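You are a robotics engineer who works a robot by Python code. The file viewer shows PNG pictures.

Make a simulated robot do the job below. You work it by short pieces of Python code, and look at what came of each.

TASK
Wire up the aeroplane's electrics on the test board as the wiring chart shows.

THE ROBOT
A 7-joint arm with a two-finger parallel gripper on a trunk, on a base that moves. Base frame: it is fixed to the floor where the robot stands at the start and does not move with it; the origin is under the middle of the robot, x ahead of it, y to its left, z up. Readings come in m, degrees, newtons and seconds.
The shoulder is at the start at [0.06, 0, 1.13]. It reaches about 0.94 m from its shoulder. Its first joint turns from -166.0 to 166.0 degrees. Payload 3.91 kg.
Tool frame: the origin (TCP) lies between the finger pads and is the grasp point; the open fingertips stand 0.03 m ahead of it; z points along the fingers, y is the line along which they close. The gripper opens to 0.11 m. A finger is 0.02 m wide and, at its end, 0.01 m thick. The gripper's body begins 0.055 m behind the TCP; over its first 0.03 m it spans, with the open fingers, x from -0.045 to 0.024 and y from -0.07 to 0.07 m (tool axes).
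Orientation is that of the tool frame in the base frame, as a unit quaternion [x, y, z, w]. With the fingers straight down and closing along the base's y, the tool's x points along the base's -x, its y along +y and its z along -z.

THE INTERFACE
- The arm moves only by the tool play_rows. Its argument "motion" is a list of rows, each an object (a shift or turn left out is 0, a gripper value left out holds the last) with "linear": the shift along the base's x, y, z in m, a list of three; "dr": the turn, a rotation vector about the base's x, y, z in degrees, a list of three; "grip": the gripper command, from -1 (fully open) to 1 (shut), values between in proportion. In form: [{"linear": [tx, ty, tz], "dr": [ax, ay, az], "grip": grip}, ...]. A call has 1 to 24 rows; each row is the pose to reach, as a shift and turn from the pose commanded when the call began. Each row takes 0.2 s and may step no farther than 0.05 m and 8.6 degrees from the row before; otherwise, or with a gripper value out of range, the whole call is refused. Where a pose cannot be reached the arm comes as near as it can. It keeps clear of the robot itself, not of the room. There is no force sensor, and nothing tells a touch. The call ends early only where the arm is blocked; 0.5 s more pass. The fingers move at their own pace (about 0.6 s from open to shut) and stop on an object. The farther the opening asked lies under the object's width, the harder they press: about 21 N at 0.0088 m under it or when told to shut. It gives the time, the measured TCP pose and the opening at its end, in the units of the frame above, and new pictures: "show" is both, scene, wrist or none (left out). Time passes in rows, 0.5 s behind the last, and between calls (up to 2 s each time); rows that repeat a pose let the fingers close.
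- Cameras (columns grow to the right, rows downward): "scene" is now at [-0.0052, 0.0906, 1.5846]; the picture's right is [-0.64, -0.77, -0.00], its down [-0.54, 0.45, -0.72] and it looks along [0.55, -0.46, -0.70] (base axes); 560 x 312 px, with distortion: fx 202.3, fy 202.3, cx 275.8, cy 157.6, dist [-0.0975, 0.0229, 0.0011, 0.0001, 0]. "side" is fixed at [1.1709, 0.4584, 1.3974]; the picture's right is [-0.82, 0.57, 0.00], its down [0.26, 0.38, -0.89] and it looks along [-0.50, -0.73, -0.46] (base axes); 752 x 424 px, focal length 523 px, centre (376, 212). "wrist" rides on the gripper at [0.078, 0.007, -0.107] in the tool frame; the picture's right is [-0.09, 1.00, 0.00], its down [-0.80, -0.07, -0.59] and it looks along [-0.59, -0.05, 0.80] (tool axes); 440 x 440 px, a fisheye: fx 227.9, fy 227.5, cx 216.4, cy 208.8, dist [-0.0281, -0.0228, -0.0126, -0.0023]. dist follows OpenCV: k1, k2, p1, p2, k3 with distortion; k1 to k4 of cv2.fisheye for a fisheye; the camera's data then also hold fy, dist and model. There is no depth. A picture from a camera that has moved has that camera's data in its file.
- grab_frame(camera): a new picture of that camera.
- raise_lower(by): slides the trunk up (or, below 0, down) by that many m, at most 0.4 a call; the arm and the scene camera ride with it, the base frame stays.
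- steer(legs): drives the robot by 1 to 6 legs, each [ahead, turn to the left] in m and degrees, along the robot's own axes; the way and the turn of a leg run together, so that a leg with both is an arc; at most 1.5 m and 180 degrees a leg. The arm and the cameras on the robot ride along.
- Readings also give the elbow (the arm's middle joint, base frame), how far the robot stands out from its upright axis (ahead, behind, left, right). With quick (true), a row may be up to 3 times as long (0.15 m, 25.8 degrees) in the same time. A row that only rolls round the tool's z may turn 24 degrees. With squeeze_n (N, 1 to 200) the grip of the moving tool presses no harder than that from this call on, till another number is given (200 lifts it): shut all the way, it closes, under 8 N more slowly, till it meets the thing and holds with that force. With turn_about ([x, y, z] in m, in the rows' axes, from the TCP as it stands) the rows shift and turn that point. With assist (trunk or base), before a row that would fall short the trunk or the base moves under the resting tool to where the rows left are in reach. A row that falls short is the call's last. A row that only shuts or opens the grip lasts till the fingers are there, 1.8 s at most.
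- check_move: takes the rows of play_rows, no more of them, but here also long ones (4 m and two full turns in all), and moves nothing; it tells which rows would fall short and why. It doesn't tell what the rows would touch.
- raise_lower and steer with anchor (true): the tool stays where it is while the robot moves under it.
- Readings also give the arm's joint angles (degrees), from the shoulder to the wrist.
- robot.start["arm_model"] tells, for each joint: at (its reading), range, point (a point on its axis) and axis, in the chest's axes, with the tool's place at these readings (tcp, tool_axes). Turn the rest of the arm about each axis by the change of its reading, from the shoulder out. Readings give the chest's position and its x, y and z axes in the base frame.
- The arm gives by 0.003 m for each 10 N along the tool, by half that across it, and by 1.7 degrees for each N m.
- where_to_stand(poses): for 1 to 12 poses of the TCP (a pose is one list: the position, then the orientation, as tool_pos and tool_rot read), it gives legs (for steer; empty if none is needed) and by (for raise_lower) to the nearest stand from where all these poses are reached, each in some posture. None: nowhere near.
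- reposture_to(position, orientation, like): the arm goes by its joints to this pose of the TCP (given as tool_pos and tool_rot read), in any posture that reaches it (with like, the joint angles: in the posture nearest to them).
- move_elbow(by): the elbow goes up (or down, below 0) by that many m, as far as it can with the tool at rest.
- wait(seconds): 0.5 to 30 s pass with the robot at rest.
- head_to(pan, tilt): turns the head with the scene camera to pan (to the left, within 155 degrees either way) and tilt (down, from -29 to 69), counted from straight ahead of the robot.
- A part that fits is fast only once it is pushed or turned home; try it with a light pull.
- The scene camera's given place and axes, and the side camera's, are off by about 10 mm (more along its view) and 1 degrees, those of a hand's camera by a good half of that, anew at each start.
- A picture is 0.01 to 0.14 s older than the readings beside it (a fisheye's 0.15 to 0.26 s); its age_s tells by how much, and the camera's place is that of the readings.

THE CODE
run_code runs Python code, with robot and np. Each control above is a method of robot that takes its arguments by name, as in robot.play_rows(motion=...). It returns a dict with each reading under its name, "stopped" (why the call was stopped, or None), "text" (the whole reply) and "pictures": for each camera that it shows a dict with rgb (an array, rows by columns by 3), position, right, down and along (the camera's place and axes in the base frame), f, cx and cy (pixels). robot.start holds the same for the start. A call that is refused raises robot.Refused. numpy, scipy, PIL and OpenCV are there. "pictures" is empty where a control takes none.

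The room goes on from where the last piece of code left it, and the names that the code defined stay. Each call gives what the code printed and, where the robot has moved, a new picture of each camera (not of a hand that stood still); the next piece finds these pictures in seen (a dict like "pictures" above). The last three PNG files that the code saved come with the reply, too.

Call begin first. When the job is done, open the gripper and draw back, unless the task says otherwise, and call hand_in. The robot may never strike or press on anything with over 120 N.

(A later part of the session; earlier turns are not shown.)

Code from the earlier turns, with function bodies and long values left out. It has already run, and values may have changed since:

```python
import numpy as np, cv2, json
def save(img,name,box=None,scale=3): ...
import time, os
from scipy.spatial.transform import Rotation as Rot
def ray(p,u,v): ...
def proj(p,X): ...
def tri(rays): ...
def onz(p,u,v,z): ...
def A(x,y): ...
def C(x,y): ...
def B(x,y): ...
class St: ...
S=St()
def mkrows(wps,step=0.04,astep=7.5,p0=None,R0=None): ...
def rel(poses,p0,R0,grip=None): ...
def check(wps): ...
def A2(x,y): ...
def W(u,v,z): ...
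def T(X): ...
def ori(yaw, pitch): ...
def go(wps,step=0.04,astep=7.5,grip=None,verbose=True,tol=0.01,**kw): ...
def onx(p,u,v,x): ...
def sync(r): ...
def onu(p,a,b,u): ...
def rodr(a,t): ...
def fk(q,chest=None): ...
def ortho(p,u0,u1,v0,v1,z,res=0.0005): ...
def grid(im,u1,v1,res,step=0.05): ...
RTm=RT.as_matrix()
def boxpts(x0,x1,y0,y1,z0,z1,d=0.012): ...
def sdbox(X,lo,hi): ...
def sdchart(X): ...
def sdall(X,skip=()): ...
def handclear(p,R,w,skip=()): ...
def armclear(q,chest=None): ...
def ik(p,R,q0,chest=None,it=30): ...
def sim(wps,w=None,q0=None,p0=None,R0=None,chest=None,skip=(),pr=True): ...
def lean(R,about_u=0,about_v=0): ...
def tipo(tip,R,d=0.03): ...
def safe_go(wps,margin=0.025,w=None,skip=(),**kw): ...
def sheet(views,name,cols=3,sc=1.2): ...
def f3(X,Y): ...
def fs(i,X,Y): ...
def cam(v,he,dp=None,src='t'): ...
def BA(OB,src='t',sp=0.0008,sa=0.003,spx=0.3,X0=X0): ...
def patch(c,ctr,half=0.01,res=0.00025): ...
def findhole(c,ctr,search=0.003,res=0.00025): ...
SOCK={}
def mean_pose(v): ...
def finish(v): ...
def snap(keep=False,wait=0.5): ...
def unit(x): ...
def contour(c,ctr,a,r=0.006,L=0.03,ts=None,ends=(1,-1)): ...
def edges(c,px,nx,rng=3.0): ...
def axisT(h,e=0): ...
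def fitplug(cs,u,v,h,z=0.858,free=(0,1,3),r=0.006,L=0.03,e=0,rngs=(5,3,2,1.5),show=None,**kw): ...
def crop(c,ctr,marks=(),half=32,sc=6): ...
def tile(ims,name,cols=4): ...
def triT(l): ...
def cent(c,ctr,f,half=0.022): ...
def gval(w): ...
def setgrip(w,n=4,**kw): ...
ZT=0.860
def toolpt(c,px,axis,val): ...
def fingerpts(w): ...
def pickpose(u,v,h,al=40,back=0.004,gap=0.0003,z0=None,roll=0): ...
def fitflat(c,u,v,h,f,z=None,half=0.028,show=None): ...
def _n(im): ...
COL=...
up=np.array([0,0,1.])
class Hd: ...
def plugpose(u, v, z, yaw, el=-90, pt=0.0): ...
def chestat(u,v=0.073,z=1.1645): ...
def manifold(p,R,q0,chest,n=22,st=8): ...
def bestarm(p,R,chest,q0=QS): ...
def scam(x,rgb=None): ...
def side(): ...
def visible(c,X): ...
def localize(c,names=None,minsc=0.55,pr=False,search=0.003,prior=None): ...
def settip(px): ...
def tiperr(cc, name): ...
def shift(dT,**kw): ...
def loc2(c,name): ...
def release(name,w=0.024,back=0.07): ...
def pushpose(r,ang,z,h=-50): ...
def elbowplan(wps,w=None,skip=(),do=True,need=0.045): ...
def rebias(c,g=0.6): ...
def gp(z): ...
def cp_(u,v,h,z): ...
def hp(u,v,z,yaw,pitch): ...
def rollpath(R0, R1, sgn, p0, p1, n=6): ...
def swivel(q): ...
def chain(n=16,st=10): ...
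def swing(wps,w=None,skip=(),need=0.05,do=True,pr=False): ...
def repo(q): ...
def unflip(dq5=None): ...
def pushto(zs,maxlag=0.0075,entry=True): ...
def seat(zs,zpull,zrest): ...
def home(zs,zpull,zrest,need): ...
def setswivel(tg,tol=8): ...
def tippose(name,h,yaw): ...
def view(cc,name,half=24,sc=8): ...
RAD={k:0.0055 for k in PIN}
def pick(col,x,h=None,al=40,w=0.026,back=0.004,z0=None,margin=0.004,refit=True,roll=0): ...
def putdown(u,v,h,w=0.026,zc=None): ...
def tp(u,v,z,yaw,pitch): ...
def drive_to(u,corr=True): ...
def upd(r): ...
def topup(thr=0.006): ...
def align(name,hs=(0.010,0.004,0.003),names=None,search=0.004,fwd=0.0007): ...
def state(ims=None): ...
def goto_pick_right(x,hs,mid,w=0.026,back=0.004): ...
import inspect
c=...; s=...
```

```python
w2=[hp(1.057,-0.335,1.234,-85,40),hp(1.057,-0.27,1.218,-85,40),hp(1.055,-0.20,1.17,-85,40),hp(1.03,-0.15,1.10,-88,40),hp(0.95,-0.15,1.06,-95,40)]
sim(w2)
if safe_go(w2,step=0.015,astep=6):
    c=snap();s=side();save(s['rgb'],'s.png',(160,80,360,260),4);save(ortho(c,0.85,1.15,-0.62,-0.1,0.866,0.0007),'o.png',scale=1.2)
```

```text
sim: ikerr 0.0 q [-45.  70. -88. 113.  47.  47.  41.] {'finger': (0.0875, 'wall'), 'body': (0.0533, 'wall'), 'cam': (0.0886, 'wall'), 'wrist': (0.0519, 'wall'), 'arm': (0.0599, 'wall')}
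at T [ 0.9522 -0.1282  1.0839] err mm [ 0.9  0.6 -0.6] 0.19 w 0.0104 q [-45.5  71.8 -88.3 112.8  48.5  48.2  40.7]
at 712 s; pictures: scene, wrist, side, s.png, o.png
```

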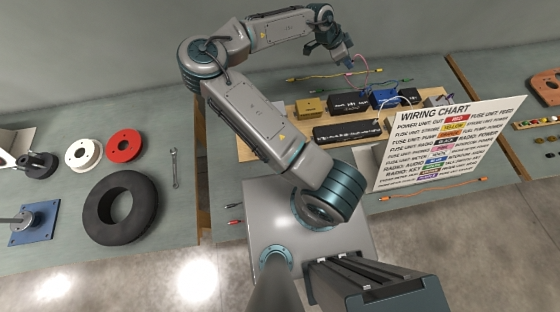

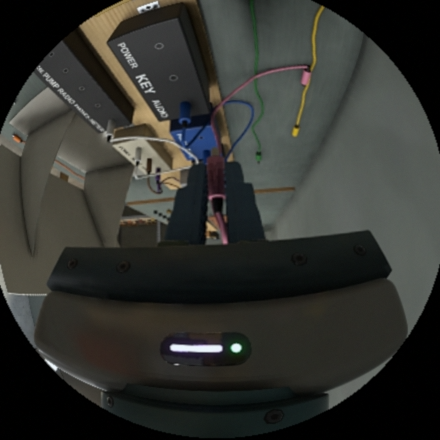

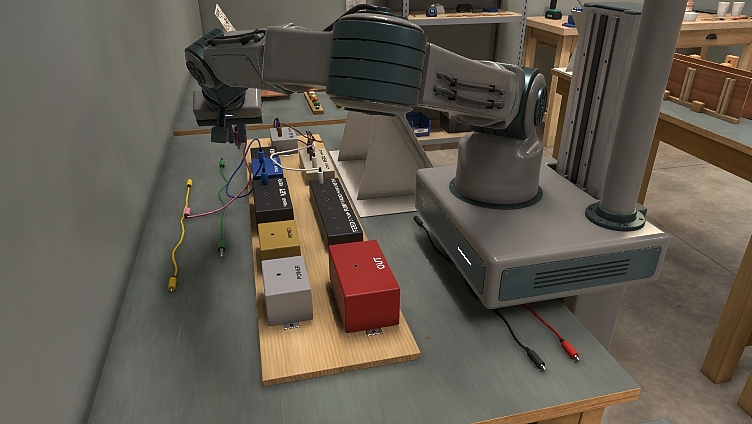

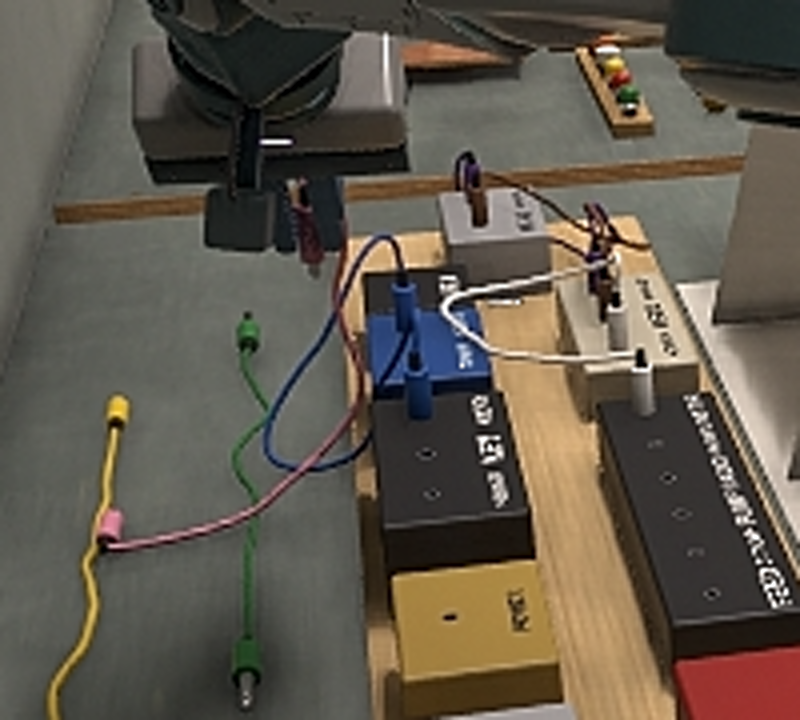

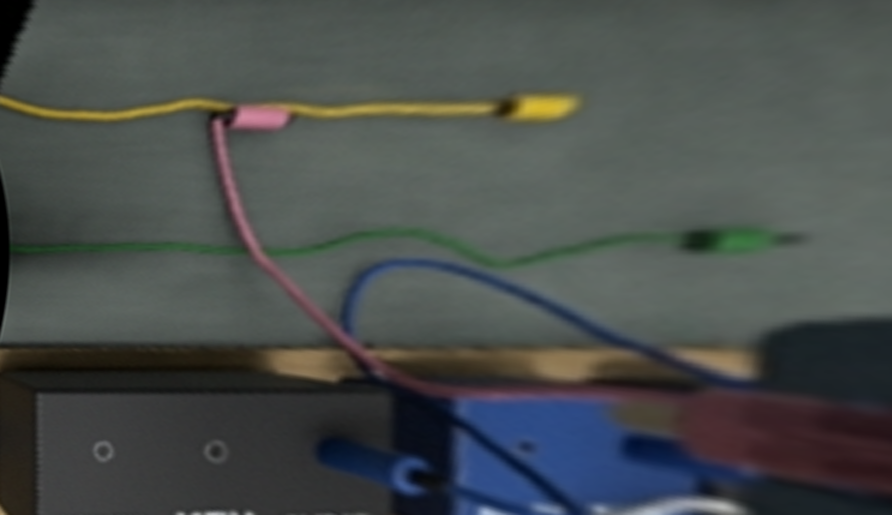

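```python
w3=[hp(0.88,-0.17,1.06,-100,40),hp(0.80,-0.19,1.04,-105,40),tippose('F_PHONES',0.06,-105),tippose('F_PHONES',0.025,-105)]
sim(w3)
if safe_go(w3,step=0.02,astep=6,margin=0.02):
    c=snap();s=side();save(s['rgb'],'s.png',(160,80,360,260),4);save(c['rgb'],'w.png',scale=2)
```

```text
sim: ikerr 0.0 q [-37.  65. -71. 137.  67.  21.  25.] {'finger': (0.0318, 'plug F_METER'), 'body': (0.0419, 'chart'), 'cam': (0.0643, 'pump'), 'wrist': (0.0772, 'chart'), 'arm': (0.1011, 'chart')}
at T [ 0.7857 -0.1774  0.9791] err mm [-1.1 -0.3  0.6] 0.43 w 0.0104 q [-36.7  65.1 -71.2 137.2  66.1  21.1  25.9]
at 717 s; pictures: scene, wrist, side, s.png, w.png
```

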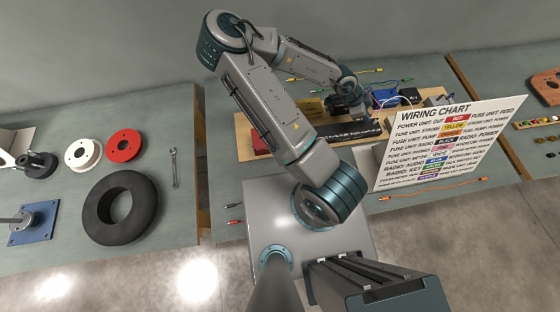

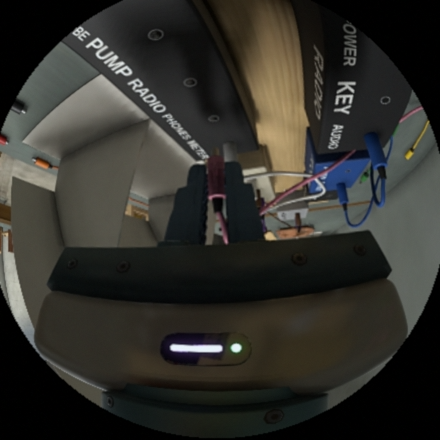

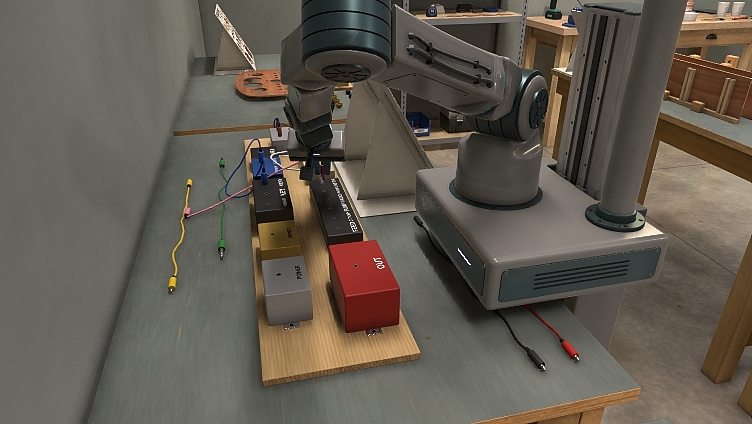

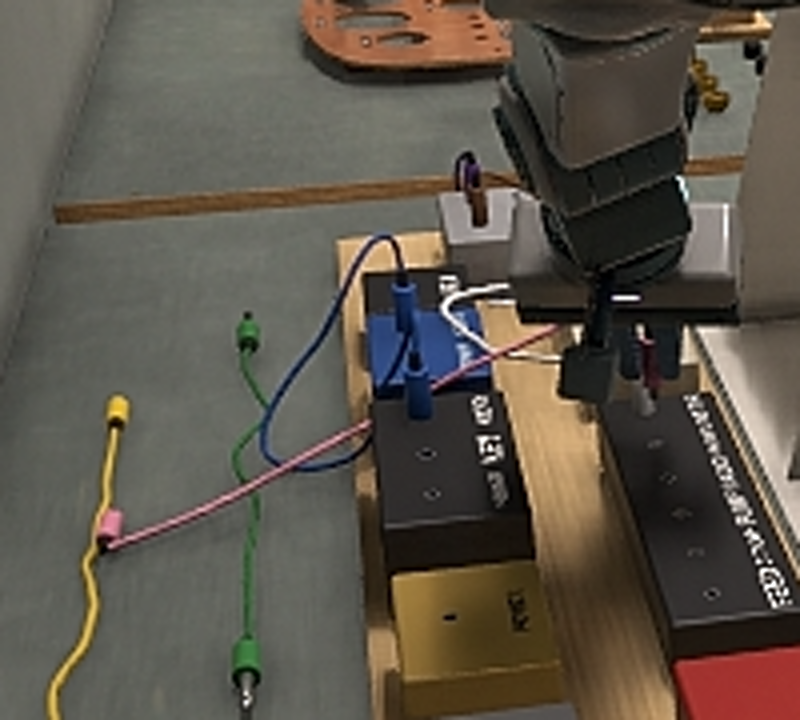

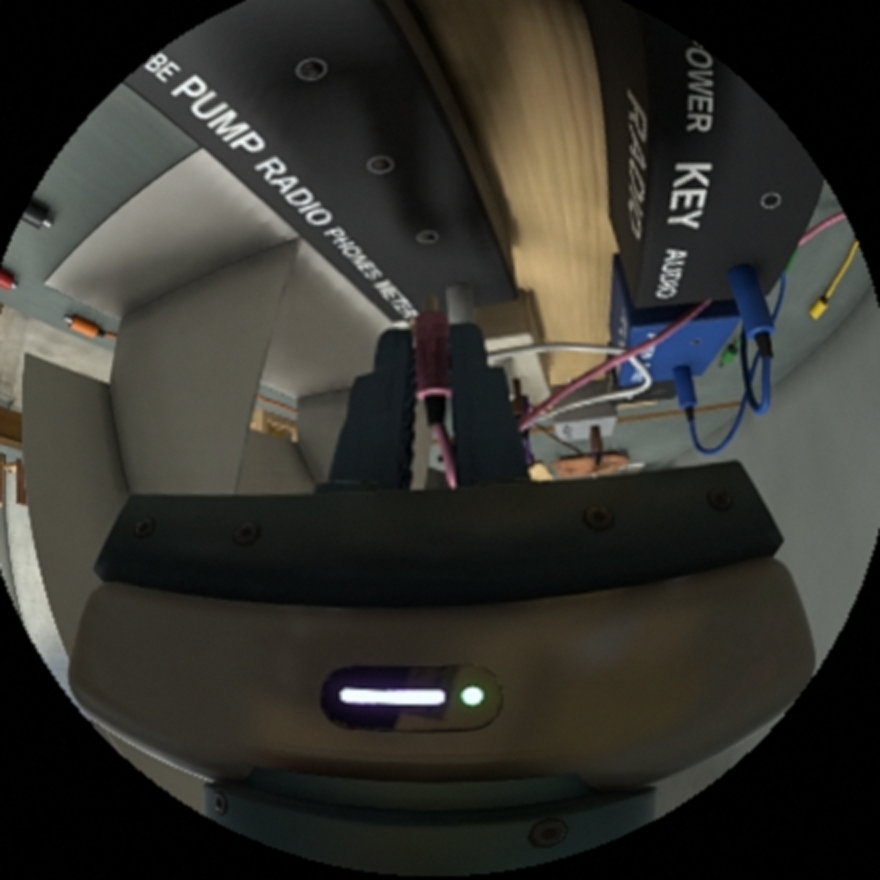

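```python
FN=[n for n in SOCK if n.startswith('F_')]
e=align('F_PHONES',names=FN)
```

```text
err mm [-0.26  0.89 25.67] ['F_PUMP', 'F_RADIO', 'F_PHONES']
  err mm [0.36 0.14 9.04] ['F_PUMP', 'F_RADIO', 'F_PHONES']
  err mm [ 0.52 -0.76  3.9 ] ['F_PUMP', 'F_RADIO', 'F_PHONES']
loc [('F_PUMP', 0.94), ('F_RADIO', 0.72), ('F_PHONES', 0.63)] d mm [1.11 0.26 0.61] res px 0.23
  final err mm [-0.18  0.5   3.11] True axis [-0.0031  0.0005 -1.    ]
at 721 s; pictures: scene, wrist, side, a.png
```

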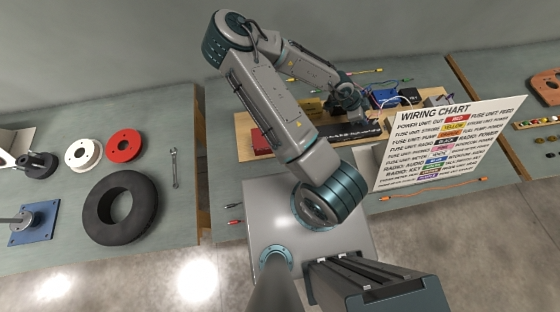

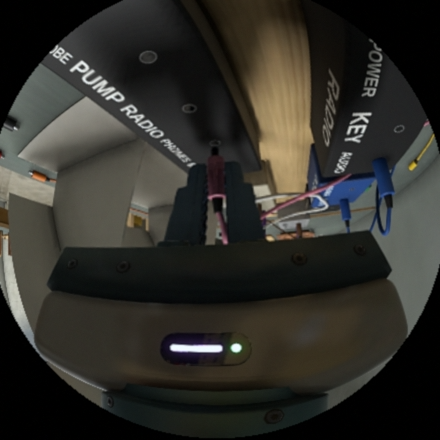

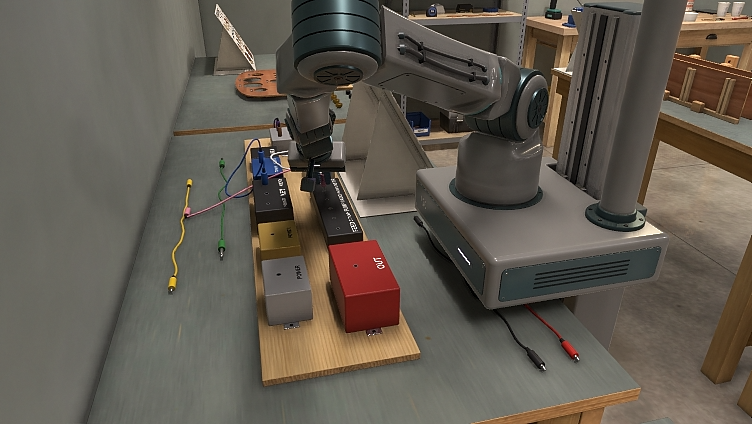

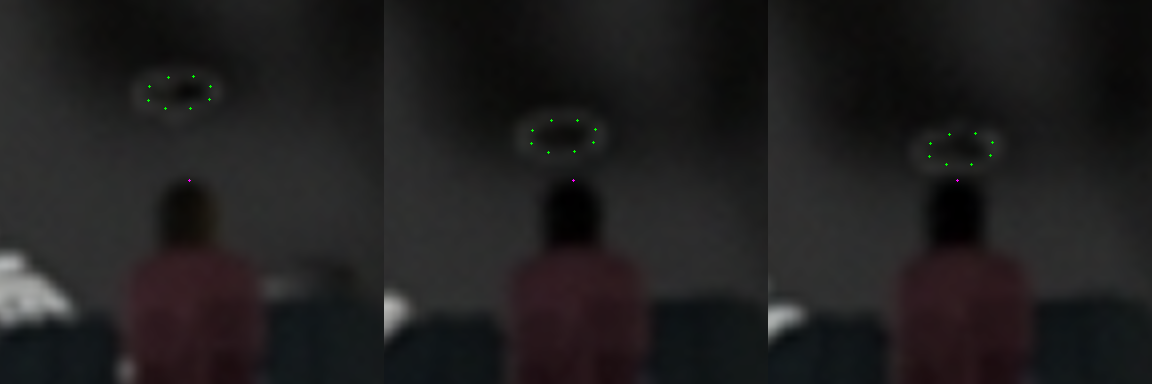

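```python
e,cm=pushto([0.0005,-0.003,-0.0055],maxlag=0.004)
```

```text
cmd [0.  0.  0.5] true [0.4 0.6 0.6] lag 0.1 w 0.0104 n 2
  cmd [ 0.  0. -3.] true [ 0.2 -0.1 -2. ] lag 1.0 w 0.0104 n 2
  cmd [ 0.   0.  -5.5] true [ 0.2 -0.  -3.6] lag 1.9 w 0.0104 n 2
at 724 s; pictures: scene, wrist, side, b.png
```

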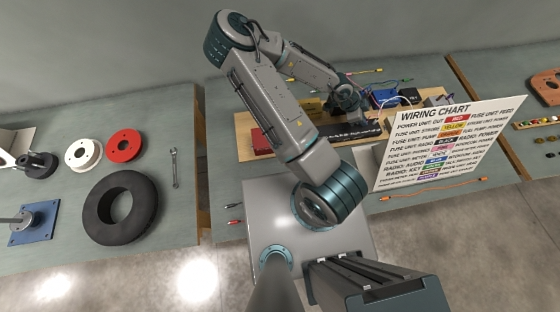

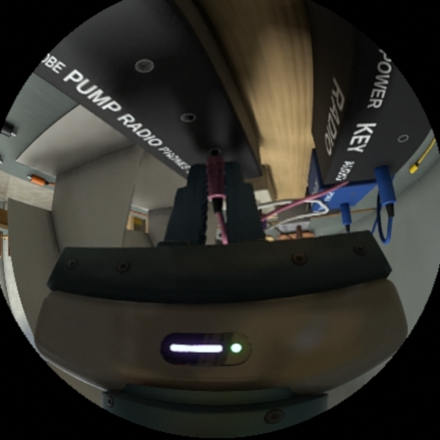

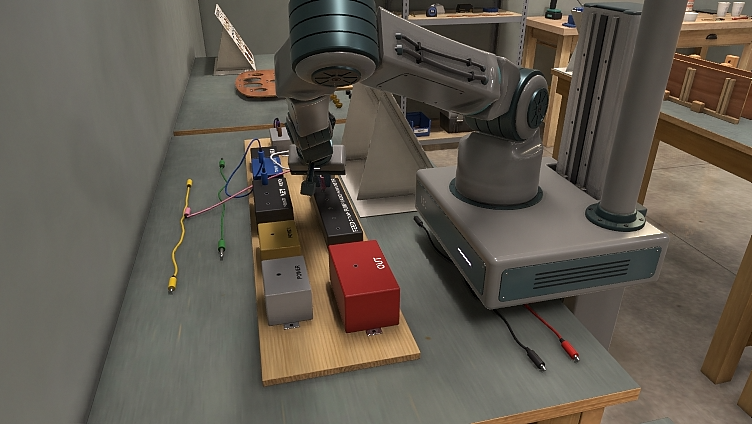

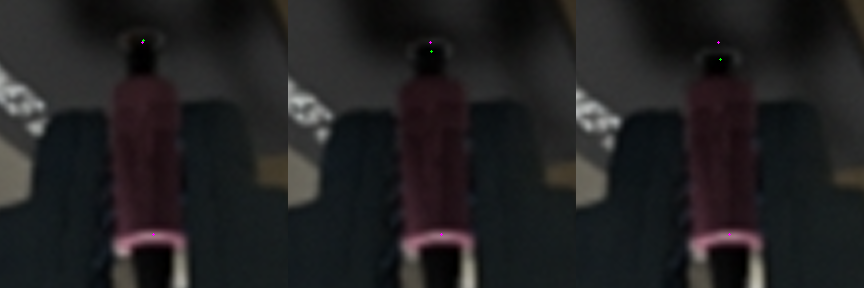

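```python
ok=home([-0.009,-0.012,-0.014,-0.0155,-0.0165],-0.008,-0.0098,-0.0085);print(ok)
```

```text
cmd [ 0.  0. -9.] true [ 0.1 -0.2 -5.3] lag 3.7 w 0.0104 n 2
  cmd [  0.   0. -12.] true [ 0.2 -0.1 -7.7] lag 4.3 w 0.0104 n 2
  cmd [  0.   0. -14.] true [-0.1 -0.3 -9.9] lag 4.1 w 0.0104 n 2
  cmd [  0.    0.  -15.5] true [ -0.2  -0.4 -10.7] lag 4.8 w 0.0104 n 2
  cmd [  0.    0.  -16.5] true [ -0.2  -0.6 -10.9] lag 5.6 w 0.0104 n 2
  cmd [ 0.  0. -8.] true [  0.    0.1 -10.5] lag -2.5 w 0.0104 n 2
  cmd [ 0.   0.  -9.8] true [  0.    0.  -10.6] lag -0.8 w 0.0104 n 2
True
at 731 s; pictures: scene, wrist, side, b1.png
```

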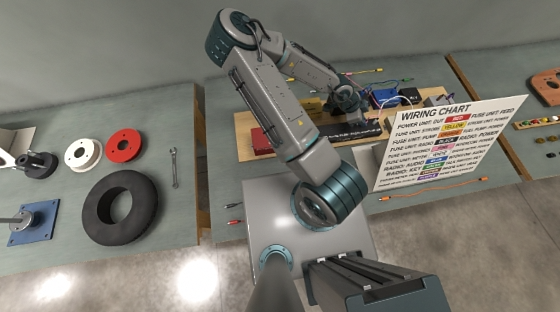

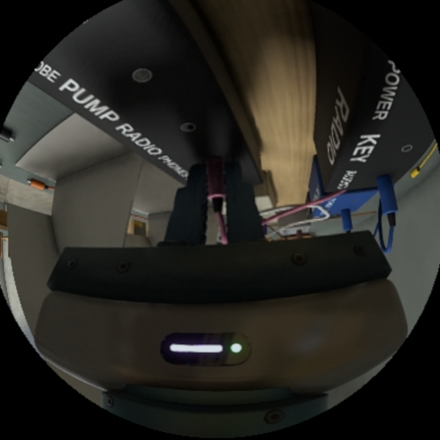

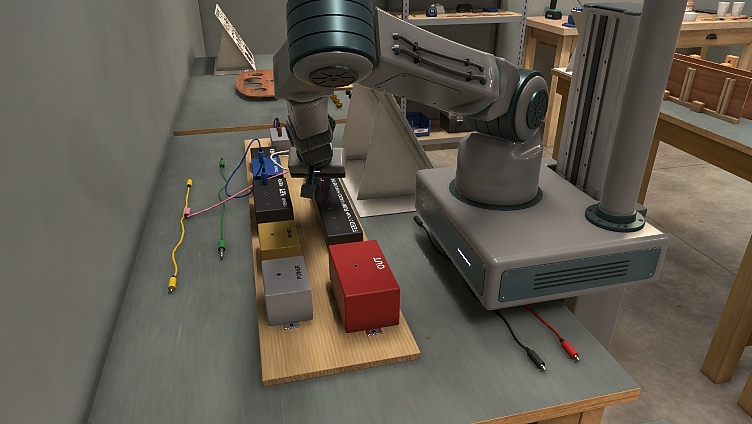

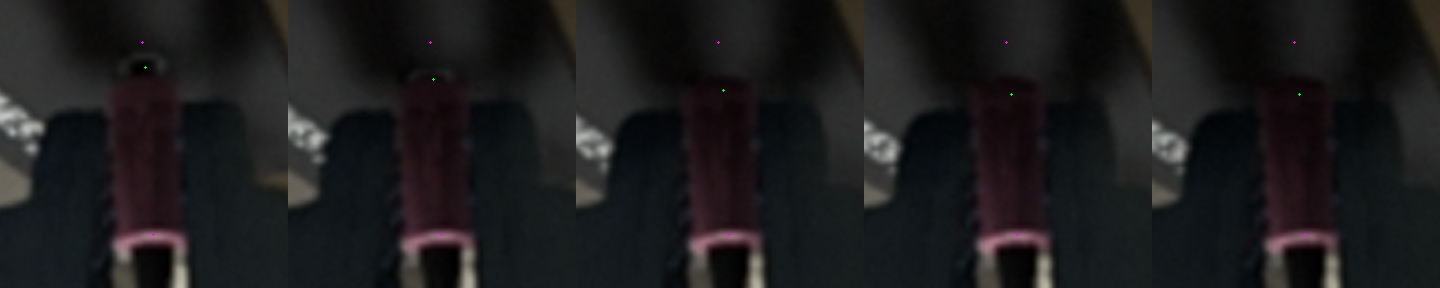

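```python
pushto([-0.0155,-0.011],entry=False,maxlag=0.009);os.remove('b.png')
release('F_PHONES')
c=snap();save(c['rgb'],'w.png',(120,60,340,260),4)
wv=[(S.cp+0.06*up,S.cR),(W(0.98,-0.16,1.06),ori(-90,35))]
sim(wv)
if safe_go(wv,step=0.03,margin=0.015):
    c=snap();save(ortho(c,0.9,1.15,-0.45,-0.1,0.866,0.0004),'o.png',scale=1.2)
    sh=[];print(fitflat(c,1.081,-0.252,-90,COL['pink'],z=ZT+RAD['pink'],show=sh));tile(sh,'a.png')
```

```text
cmd [  0.    0.  -15.5] true [ -0.1  -0.3 -10.8] lag 4.7 w 0.0104 n 2
  cmd [  0.   0. -11.] true [  0.   -0.  -10.5] lag 0.5 w 0.0104 n 2
sim: ikerr 0.0 q [-37.  66. -80. 108.  50.  43.  34.] {'finger': (0.0583, 'plug F_PHONES'), 'body': (0.0664, 'chart'), 'cam': (0.1015, 'pump'), 'wrist': (0.1086, 'chart'), 'arm': (0.123, 'wall')}
at T [ 0.9809 -0.1602  1.061 ] err mm [ 0.9 -0.2  1. ] 0.42 w 0.0245 q [-37.   67.6 -81.4 107.7  50.9  44.7  34. ]
(array([  1.08  ,  -0.2562, -85.5   ]), 0.48)
at 739 s; pictures: scene, wrist, side, w.png, o.png, a.png
```

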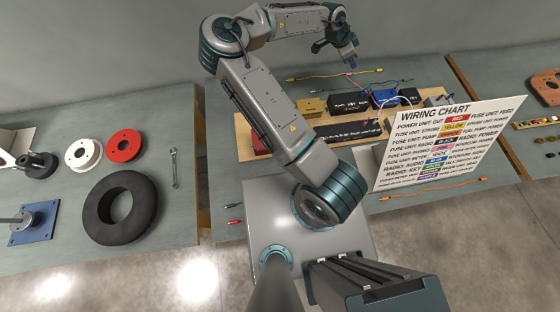

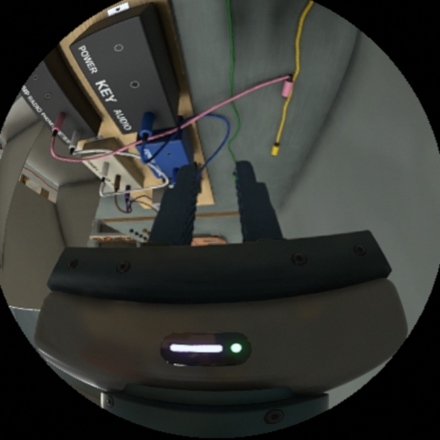

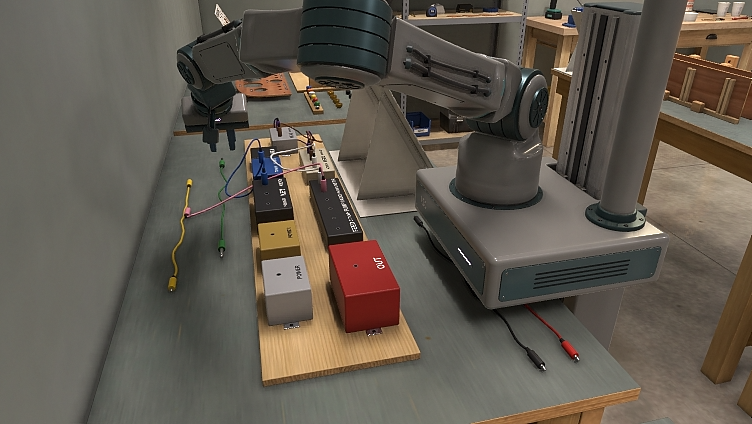

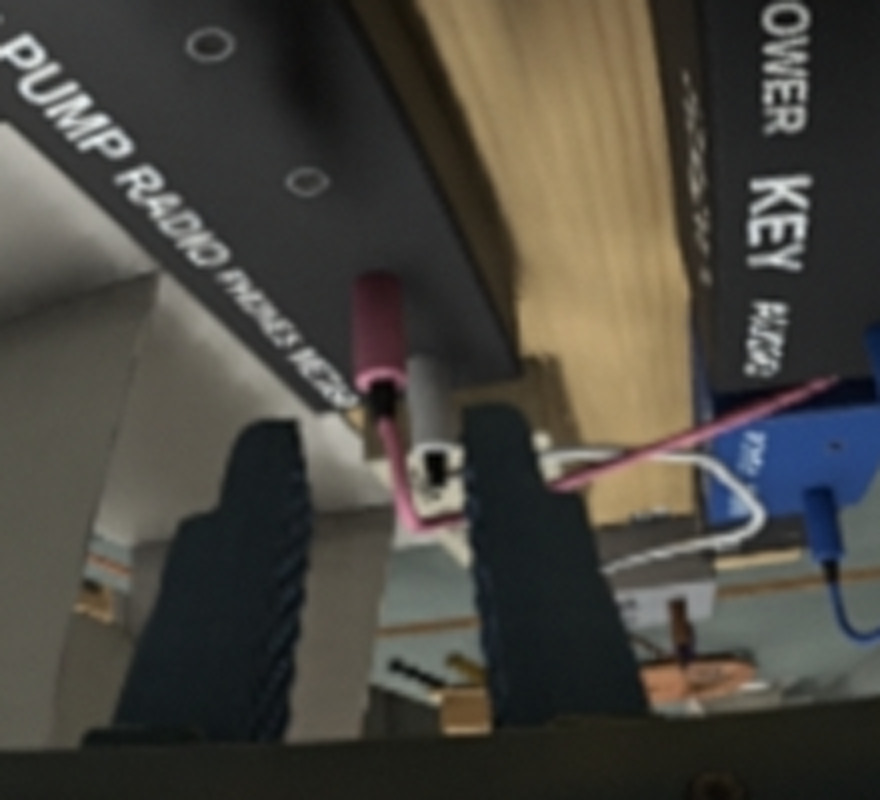

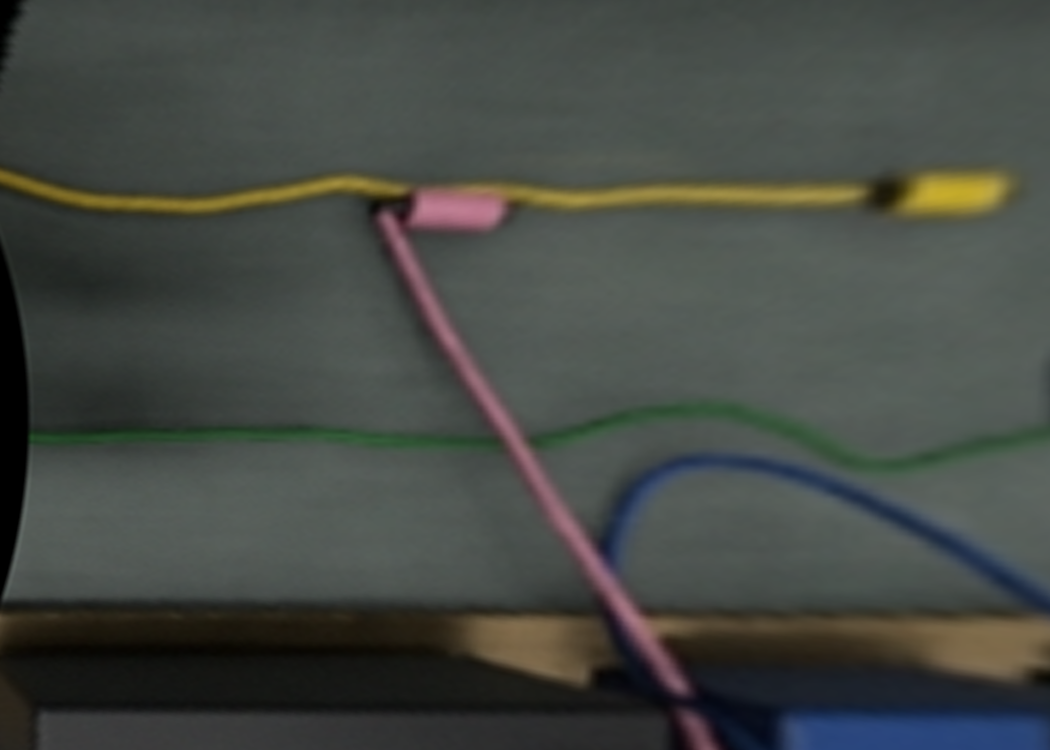

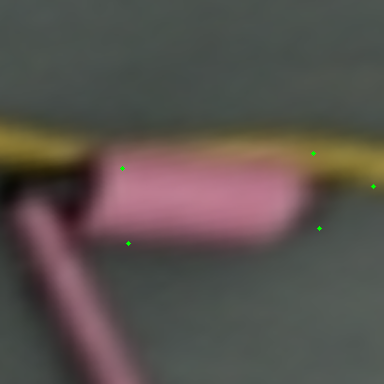

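```python
topup(0.003)
x=np.array([1.080,-0.2535,-90.])
setgrip(0.026)
h=goto_pick_right(x,[-80,-77,-74,-70],(1.0,-0.22,1.06))
print(h,swivel(S.q))
if h is not None:
    c=snap();save(ortho(c,1.03,1.13,-0.32,-0.19,ZT+0.0055,0.00015),'o.png',scale=1)
    sh=[];print(fitflat(c,*x,COL['pink'],z=ZT+RAD['pink'],show=sh));tile(sh,'a.png')
```

```text
-80 0.0921 [ -2.  66. -26.  87. 116. -27. 132.] (0.0281, 'table')
-77 0.0681 [ -4.  67. -29.  89. 113. -22. 134.] (0.0281, 'table')
-74 0.0506 [ -5.  67. -32.  91. 108. -18. 139.] (0.0281, 'table')
-70 0.0247 [-20.  80. -56.  95.  90.   6. 172.] (0.0281, 'table')
None 67.19758540649974
at 741 s; pictures: scene, wrist, side
```

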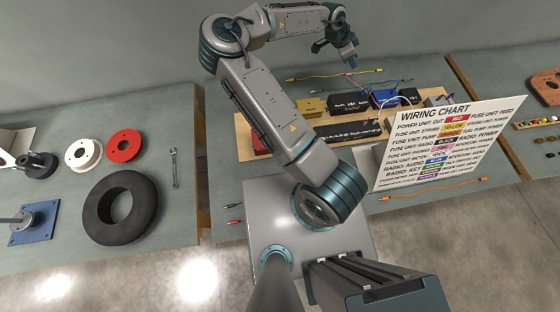

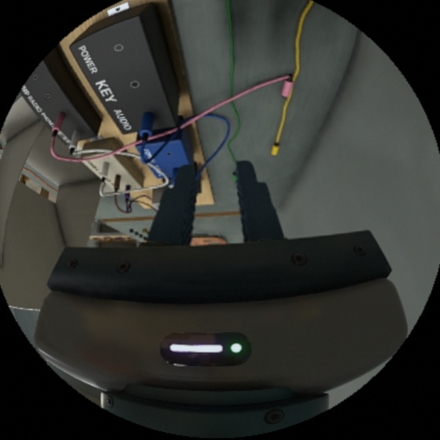

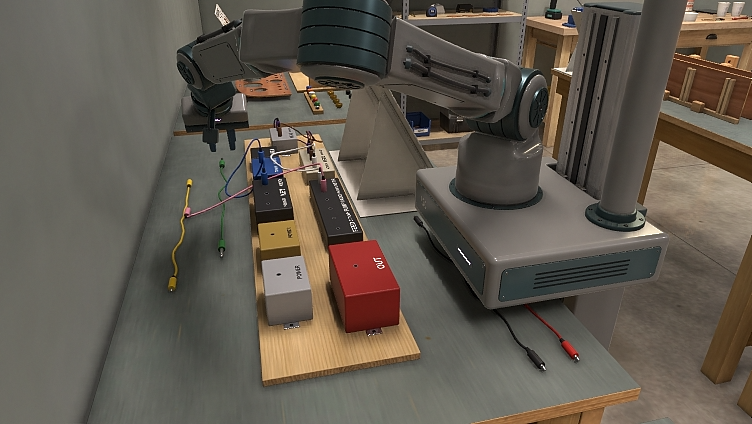

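```python
def vpose(u,v,yaw,z,lean=0):
    R=Rot.from_rotvec(RTm@np.array([0,-np.radians(lean),0]))*ori(yaw,0)
    return W(u,v,z)-R.apply([0,0,0.03]),R
a=vpose(1.080,-0.2535,-90,ZT+0.0024,6);print(T(a[1].apply([0,0,1])))
wps=[(a[0]+0.07*up,a[1]),a]
e,q1,_=sim(wps,w=0.02)
for (u,v,h) in [(1.05,-0.30,-25),(1.05,-0.30,-45),(1.05,-0.33,-45),(1.05,-0.27,-10)]:
    print(u,v,h)
    b=vpose(u,v,h,ZT+0.0024,6)
    w2=wps+[(a[0]+0.015*up,a[1]),(b[0]+0.015*up,b[1]),b,(b[0]+0.1*up,b[1])]
    sim(w2,w=0.02)
    pp,pR=pickpose(u,v,h)
    for sg in(1,-1):
        w3=w2+rollpath(b[1],pR,sg,(u-0.04,v,1.0),(u-0.02,v,1.02))+[(pp+0.07*up,pR),(pp,pR)]
        sim(w3,w=0.02)
        w4=w3+[(pp+0.05*up,pR),hp(0.98,-0.317,1.05,h+180,-10),hp(0.93,-0.317,1.03,180,40),tippose('I_POW',0.025,180),tippose('I_POW',-0.012,180)]
        sim(w4,w=0.012)
```

```text
[ 0.1045 -0.     -0.9945]
sim: ikerr 0.0 q [  5.  75. -53.  70.  66.  60.  25.] {'finger': (0.0003, 'table'), 'body': (0.0352, 'wall'), 'cam': (0.0665, 'wall'), 'wrist': (0.0396, 'wall'), 'arm': (0.0476, 'wall')}
1.05 -0.3 -25
sim: ikerr 0.0001 q [ 11.  63. -50.  71.  54.  64. -40.] {'finger': (0.0003, 'table'), 'body': (0.0352, 'wall'), 'cam': (0.0404, 'plug R_AUD'), 'wrist': (0.0396, 'wall'), 'arm': (0.0476, 'wall')}
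sim: ikerr 0.0002 q [  7.  67. -41. 105. 148.  47.  53.] {'finger': (0.0003, 'table'), 'body': (0.0054, 'radio'), 'cam': (0.0404, 'plug R_AUD'), 'wrist': (-0.0256, 'plug R_AUD'), 'arm': (-0.0133, 'plug R_AUD')}
sim: ikerr 0.0002 q [ 14.  77. -53.  57.  24.  91. 126.] {'finger': (0.0003, 'table'), 'body': (0.0054, 'radio'), 'cam': (0.0404, 'plug R_AUD'), 'wrist': (-0.0256, 'plug R_AUD'), 'arm': (-0.0133, 'plug R_AUD')}
sim: ikerr 0.0001 q [  38.   57.   -1.  105.  -19.  -33. -172.] {'finger': (0.0003, 'table'), 'body': (0.0054, 'radio'), 'cam': (0.0404, 'plug R_AUD'), 'wrist': (-0.0256, 'plug R_AUD'), 'arm': (-0.0133, 'plug R_AUD')}
sim: ikerr 0.0674 q [  67.   85.   75.   71.  -80.  115. -172.] {'finger': (0.0003, 'table'), 'body': (0.0054, 'radio'), 'cam': (0.0404, 'plug R_AUD'), 'wrist': (-0.0256, 'plug R_AUD'), 'arm': (-0.0753, 'chart')}
1.05 -0.3 -45
sim: ikerr 0.0001 q [ 10.  65. -52.  71.  56.  65. -21.] {'finger': (0.0002, 'table'), 'body': (0.0352, 'wall'), 'cam': (0.042, 'plug R_AUD'), 'wrist': (0.0396, 'wall'), 'arm': (0.0476, 'wall')}
sim: ikerr 0.0001 q [-10.  77. -55. 105. 156.  35.  81.] {'finger': (0.0002, 'table'), 'body': (0.0051, 'radio'), 'cam': (0.042, 'plug R_AUD'), 'wrist': (-0.0044, 'plug R_AUD'), 'arm': (0.0046, 'plug R_AUD')}
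sim: ikerr 0.0001 q [ 15.  76. -50.  57.  20.  90. 128.] {'finger': (0.0003, 'table'), 'body': (0.0051, 'radio'), 'cam': (0.042, 'plug R_AUD'), 'wrist': (-0.0044, 'plug R_AUD'), 'arm': (0.0046, 'plug R_AUD')}
sim: ikerr 0.0001 q [  19.   58.  -15.  105.   10.  -29. -167.] {'finger': (0.0002, 'table'), 'body': (0.0051, 'radio'), 'cam': (0.042, 'plug R_AUD'), 'wrist': (-0.0044, 'plug R_AUD'), 'arm': (0.0045, 'plug R_AUD')}
sim: ikerr 0.0672 q [  67.   85.   75.   71.  -80.  115. -172.] {'finger': (0.0003, 'table'), 'body': (0.0051, 'radio'), 'cam': (0.042, 'plug R_AUD'), 'wrist': (-0.0044, 'plug R_AUD'), 'arm': (-0.0752, 'chart')}
1.05 -0.33 -45
sim: ikerr 0.0001 q [ 14.  67. -52.  65.  56.  68. -21.] {'finger': (0.0002, 'table'), 'body': (0.0352, 'wall'), 'cam': (0.0573, 'plug R_AUD'), 'wrist': (0.0396, 'wall'), 'arm': (0.0476, 'wall')}
sim: ikerr 0.0001 q [ -5.  77. -54. 101. 154.  35.  80.] {'finger': (0.0002, 'table'), 'body': (0.0087, 'intercom'), 'cam': (0.0573, 'plug R_AUD'), 'wrist': (-0.0184, 'plug R_AUD'), 'arm': (-0.0104, 'plug R_AUD')}
sim: ikerr 0.0002 q [ 15.  76. -50.  57.  21.  90. 128.] {'finger': (0.0003, 'table'), 'body': (0.0087, 'intercom'), 'cam': (0.0433, 'wall'), 'wrist': (-0.0184, 'plug R_AUD'), 'arm': (-0.0104, 'plug R_AUD')}
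sim: ikerr 0.0001 q [  24.   59.  -13.  101.    8.  -28. -170.] {'finger': (0.0002, 'table'), 'body': (0.0087, 'intercom'), 'cam': (0.0573, 'plug R_AUD'), 'wrist': (-0.0184, 'plug R_AUD'), 'arm': (-0.0105, 'plug R_AUD')}
sim: ikerr 0.0673 q [  67.   85.   75.   71.  -80.  115. -172.] {'finger': (0.0003, 'table'), 'body': (0.0087, 'intercom'), 'cam': (0.0433, 'wall'), 'wrist': (-0.0184, 'plug R_AUD'), 'arm': (-0.0752, 'chart')}
1.05 -0.27 -10
sim: ikerr 0.0001 q [  8.  60. -48.  76.  52.  61. -54.] {'finger': (0.0003, 'table'), 'body': (0.0352, 'wall'), 'cam': (0.0269, 'plug R_AUD'), 'wrist': (0.0396, 'wall'), 'arm': (0.0476, 'wall')}
sim: ikerr 0.0002 q [ 14.  64. -35. 105. 136.  54.  43.] {'finger': (0.0003, 'table'), 'body': (-0.004, 'radio'), 'cam': (0.0269, 'plug R_AUD'), 'wrist': (-0.0248, 'plug R_AUD'), 'arm': (-0.0051, 'plug R_AUD')}
sim: ikerr 0.0002 q [ 12.  79. -58.  57.  28.  92. 124.] {'finger': (0.0003, 'table'), 'body': (-0.004, 'radio'), 'cam': (0.0269, 'plug R_AUD'), 'wrist': (-0.0248, 'plug R_AUD'), 'arm': (-0.0051, 'plug R_AUD')}
sim: ikerr 0.0001 q [  46.   57.    7.  105.  -40.  -32. -171.] {'finger': (0.0003, 'table'), 'body': (-0.004, 'radio'), 'cam': (0.0269, 'plug R_AUD'), 'wrist': (-0.0248, 'plug R_AUD'), 'arm': (-0.0051, 'plug R_AUD')}
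sim: ikerr 0.0679 q [  67.   85.   75.   71.  -80.  115. -172.] {'finger': (0.0003, 'table'), 'body': (-0.004, 'radio'), 'cam': (0.0269, 'plug R_AUD'), 'wrist': (-0.0248, 'plug R_AUD'), 'arm': (-0.0755, 'chart')}
at 741 s; pictures: none, as the robot has not moved
```

```python
qs=np.array([-10,77,-55,100,150,35,90.])
for (u,v) in [(1.055,-0.30),(1.055,-0.34),(1.055,-0.38),(1.06,-0.42)]:
    for h in (-55,-62,-70,-77):
        pp,pR=pickpose(u,v,h)
        q,e=ik(pp,pR,qs.copy(),None)
        cl=handclear(pp,pR,0.026,());cl['arm']=armclear(q,None);cl.pop('finger')
        boot=np.array([u,v])-0.024*axisT(h)[:2]
        print(u,v,h,round(e,4),np.round(q),round(swivel(q)),min(cl.values()),round(np.linalg.norm(boot-SOCK['F_PHONES'][:2]),3))
```

```text
1.055 -0.3 -55 0.0001 [-13.  78. -56. 102. 154.  23.  93.] 58 (0.0153, 'radio') 0.272
1.055 -0.3 -62 0.0 [-13.  77. -54.  99. 154.  13.  96.] 55 (0.0222, 'radio') 0.274
1.055 -0.3 -70 0.0 [-12.  76. -51.  95. 154.   3. 100.] 51 (0.0281, 'table') 0.277
1.055 -0.3 -77 0.0 [-10.  75. -48.  91. 155.  -7. 102.] 47 (0.0281, 'table') 0.279
1.055 -0.34 -55 0.0001 [ -7.  79. -56.  97. 151.  24.  93.] 57 (-0.0009, 'plug R_AUD') 0.287
1.055 -0.34 -62 0.0 [ -7.  78. -53.  95. 150.  14.  97.] 54 (0.016, 'plug R_AUD') 0.289
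1.055 -0.34 -70 0.0 [ -6.  76. -50.  91. 150.   3. 100.] 50 (0.0281, 'table') 0.291
1.055 -0.34 -77 0.0 [ -4.  75. -46.  88. 151.  -7. 102.] 46 (0.0281, 'table') 0.293
1.055 -0.38 -55 0.0 [ -1.  80. -55.  92. 147.  24.  94.] 57 (-0.005, 'plug R_AUD') 0.306
1.055 -0.38 -62 0.0001 [ -1.  78. -52.  90. 146.  14.  97.] 53 (0.0074, 'plug R_AUD') 0.307
1.055 -0.38 -70 0.0 [  0.  76. -48.  87. 146.   3. 100.] 48 (0.0265, 'plug R_AUD') 0.309
1.055 -0.38 -77 0.0 [  2.  75. -44.  83. 148.  -7. 101.] 44 (0.0281, 'table') 0.311
1.06 -0.42 -55 0.0 [  5.  80. -54.  86. 142.  22.  96.] 55 (0.0142, 'plug R_AUD') 0.333
1.06 -0.42 -62 0.0 [  5.  78. -50.  84. 141.  13.  99.] 50 (0.0206, 'plug R_AUD') 0.334
1.06 -0.42 -70 0.0001 [  7.  76. -44.  80. 141.   1. 101.] 44 (0.0281, 'table') 0.336
1.06 -0.42 -77 0.0 [  9.  75. -40.  76. 143.  -9. 101.] 40 (0.0281, 'table') 0.338
at 741 s; pictures: none, as the robot has not moved
```

```python
setgrip(0.021)
a=vpose(1.080,-0.2535,-90,ZT+0.0026,6)
if safe_go([(W(1.04,-0.22,1.02),ori(-90,15)),(a[0]+0.07*up,a[1]),(a[0]+0.025*up,a[1])],step=0.025,margin=0.012):
    c=snap();rebias(c,0.6);save(ortho(c,1.03,1.13,-0.32,-0.19,ZT+0.0055,0.00015),'o.png',scale=1)
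    sh=[];print(fitflat(c,*x,COL['pink'],z=ZT+RAD['pink'],show=sh));tile(sh,'a.png')
    s=side();save(s['rgb'],'s.png',(110,60,330,260),4)
```

```text
at T [ 1.0765 -0.2537  0.9175] err mm [-0.4 -0.2  0.1] 0.21 w 0.0206 q [  4.2  72.5 -53.9  70.9  64.7  61.8  25.1]
(array([  1.0805,  -0.2495, -94.5   ]), 0.6)
at 745 s; pictures: scene, wrist, side, o.png, a.png, s.png
```

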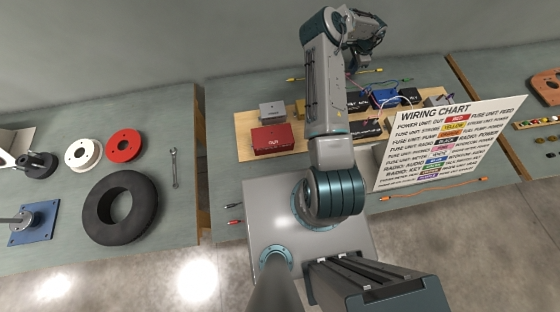

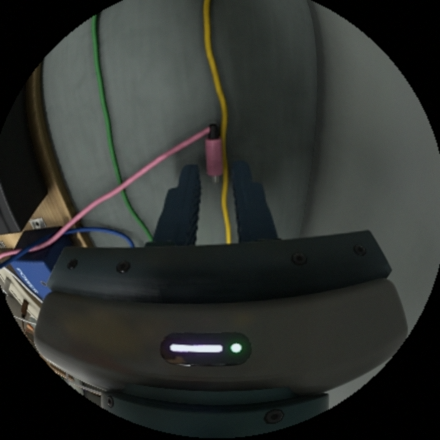

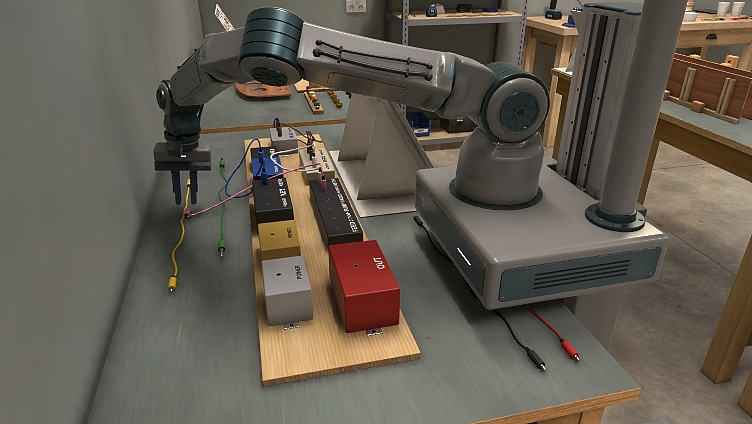

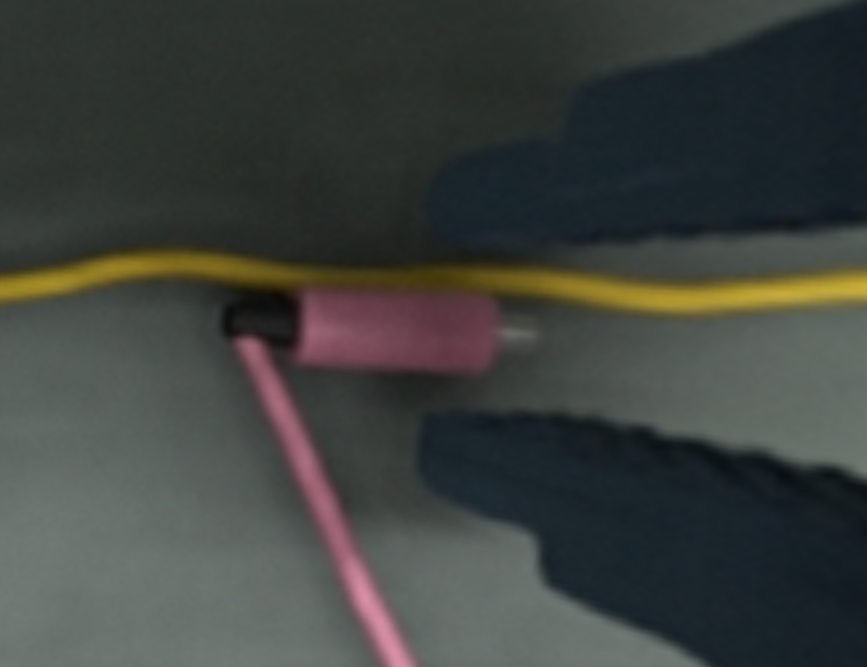

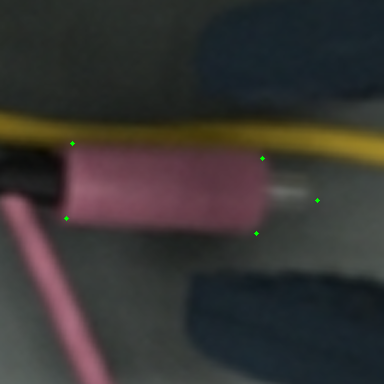

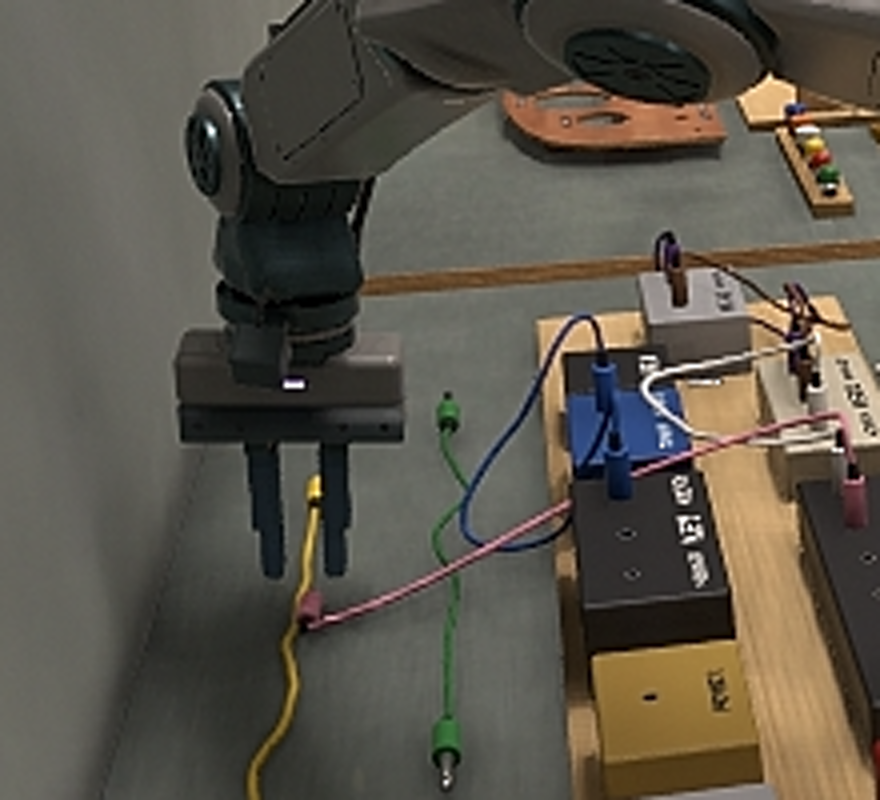

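```python
a=vpose(1.0805,-0.253,-91,ZT+0.0028,6)
go([(a[0]+0.006*up,a[1])],step=0.01,verbose=False);c=snap();rebias(c,0.5)
go([a],step=0.006,verbose=False);c0=snap();print('off',np.round(T(c0['mp']-a[0])*1000,1))
setgrip(0.0135);print('width',setgrip(0.0,5));c1=snap()
go([(S.cp+0.014*up,S.cR)],step=0.008,verbose=False);c2=snap()
tile([crop(k,np.array([215,164]),[],half=44,sc=5) for k in (c0,c1,c2)],'a.png')
```

```text
off [ 0.3  0.8 -0.6]
width 0.0108
at 752 s; pictures: scene, wrist, side, a.png
```

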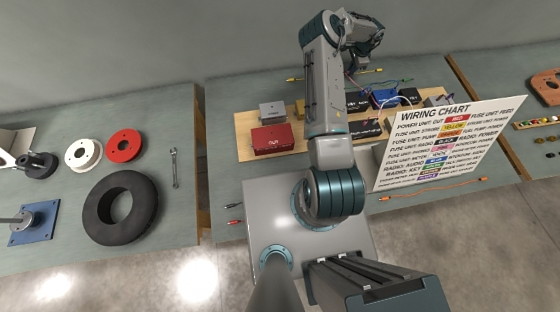

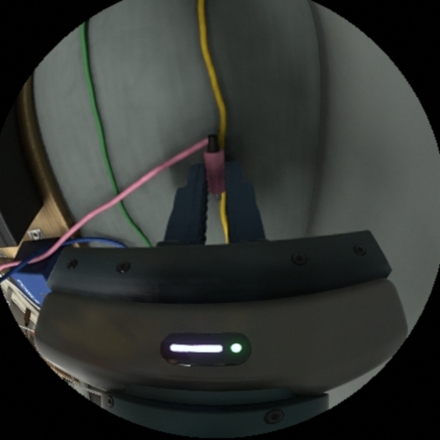

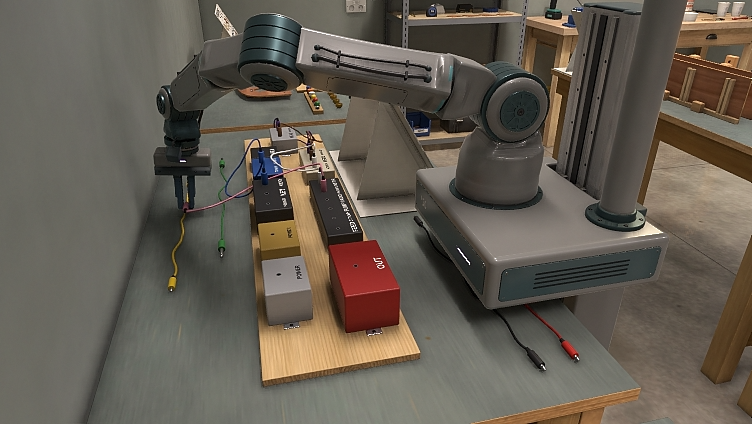

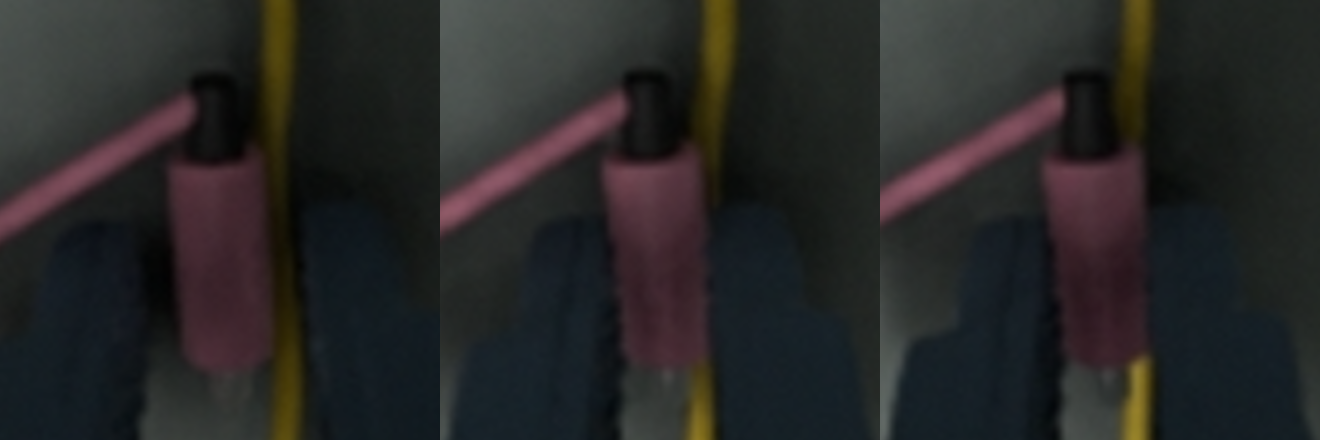

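```python
b=vpose(1.057,-0.307,-62,ZT+0.0028,4)
go([(S.cp+W(-0.012,-0.005,0),S.cR)],step=0.006,verbose=False);c1=snap()
save(c1['rgb'],'w.png',(130,40,310,260),3)
```

```text
at 753 s; pictures: scene, wrist, side, w.png
```

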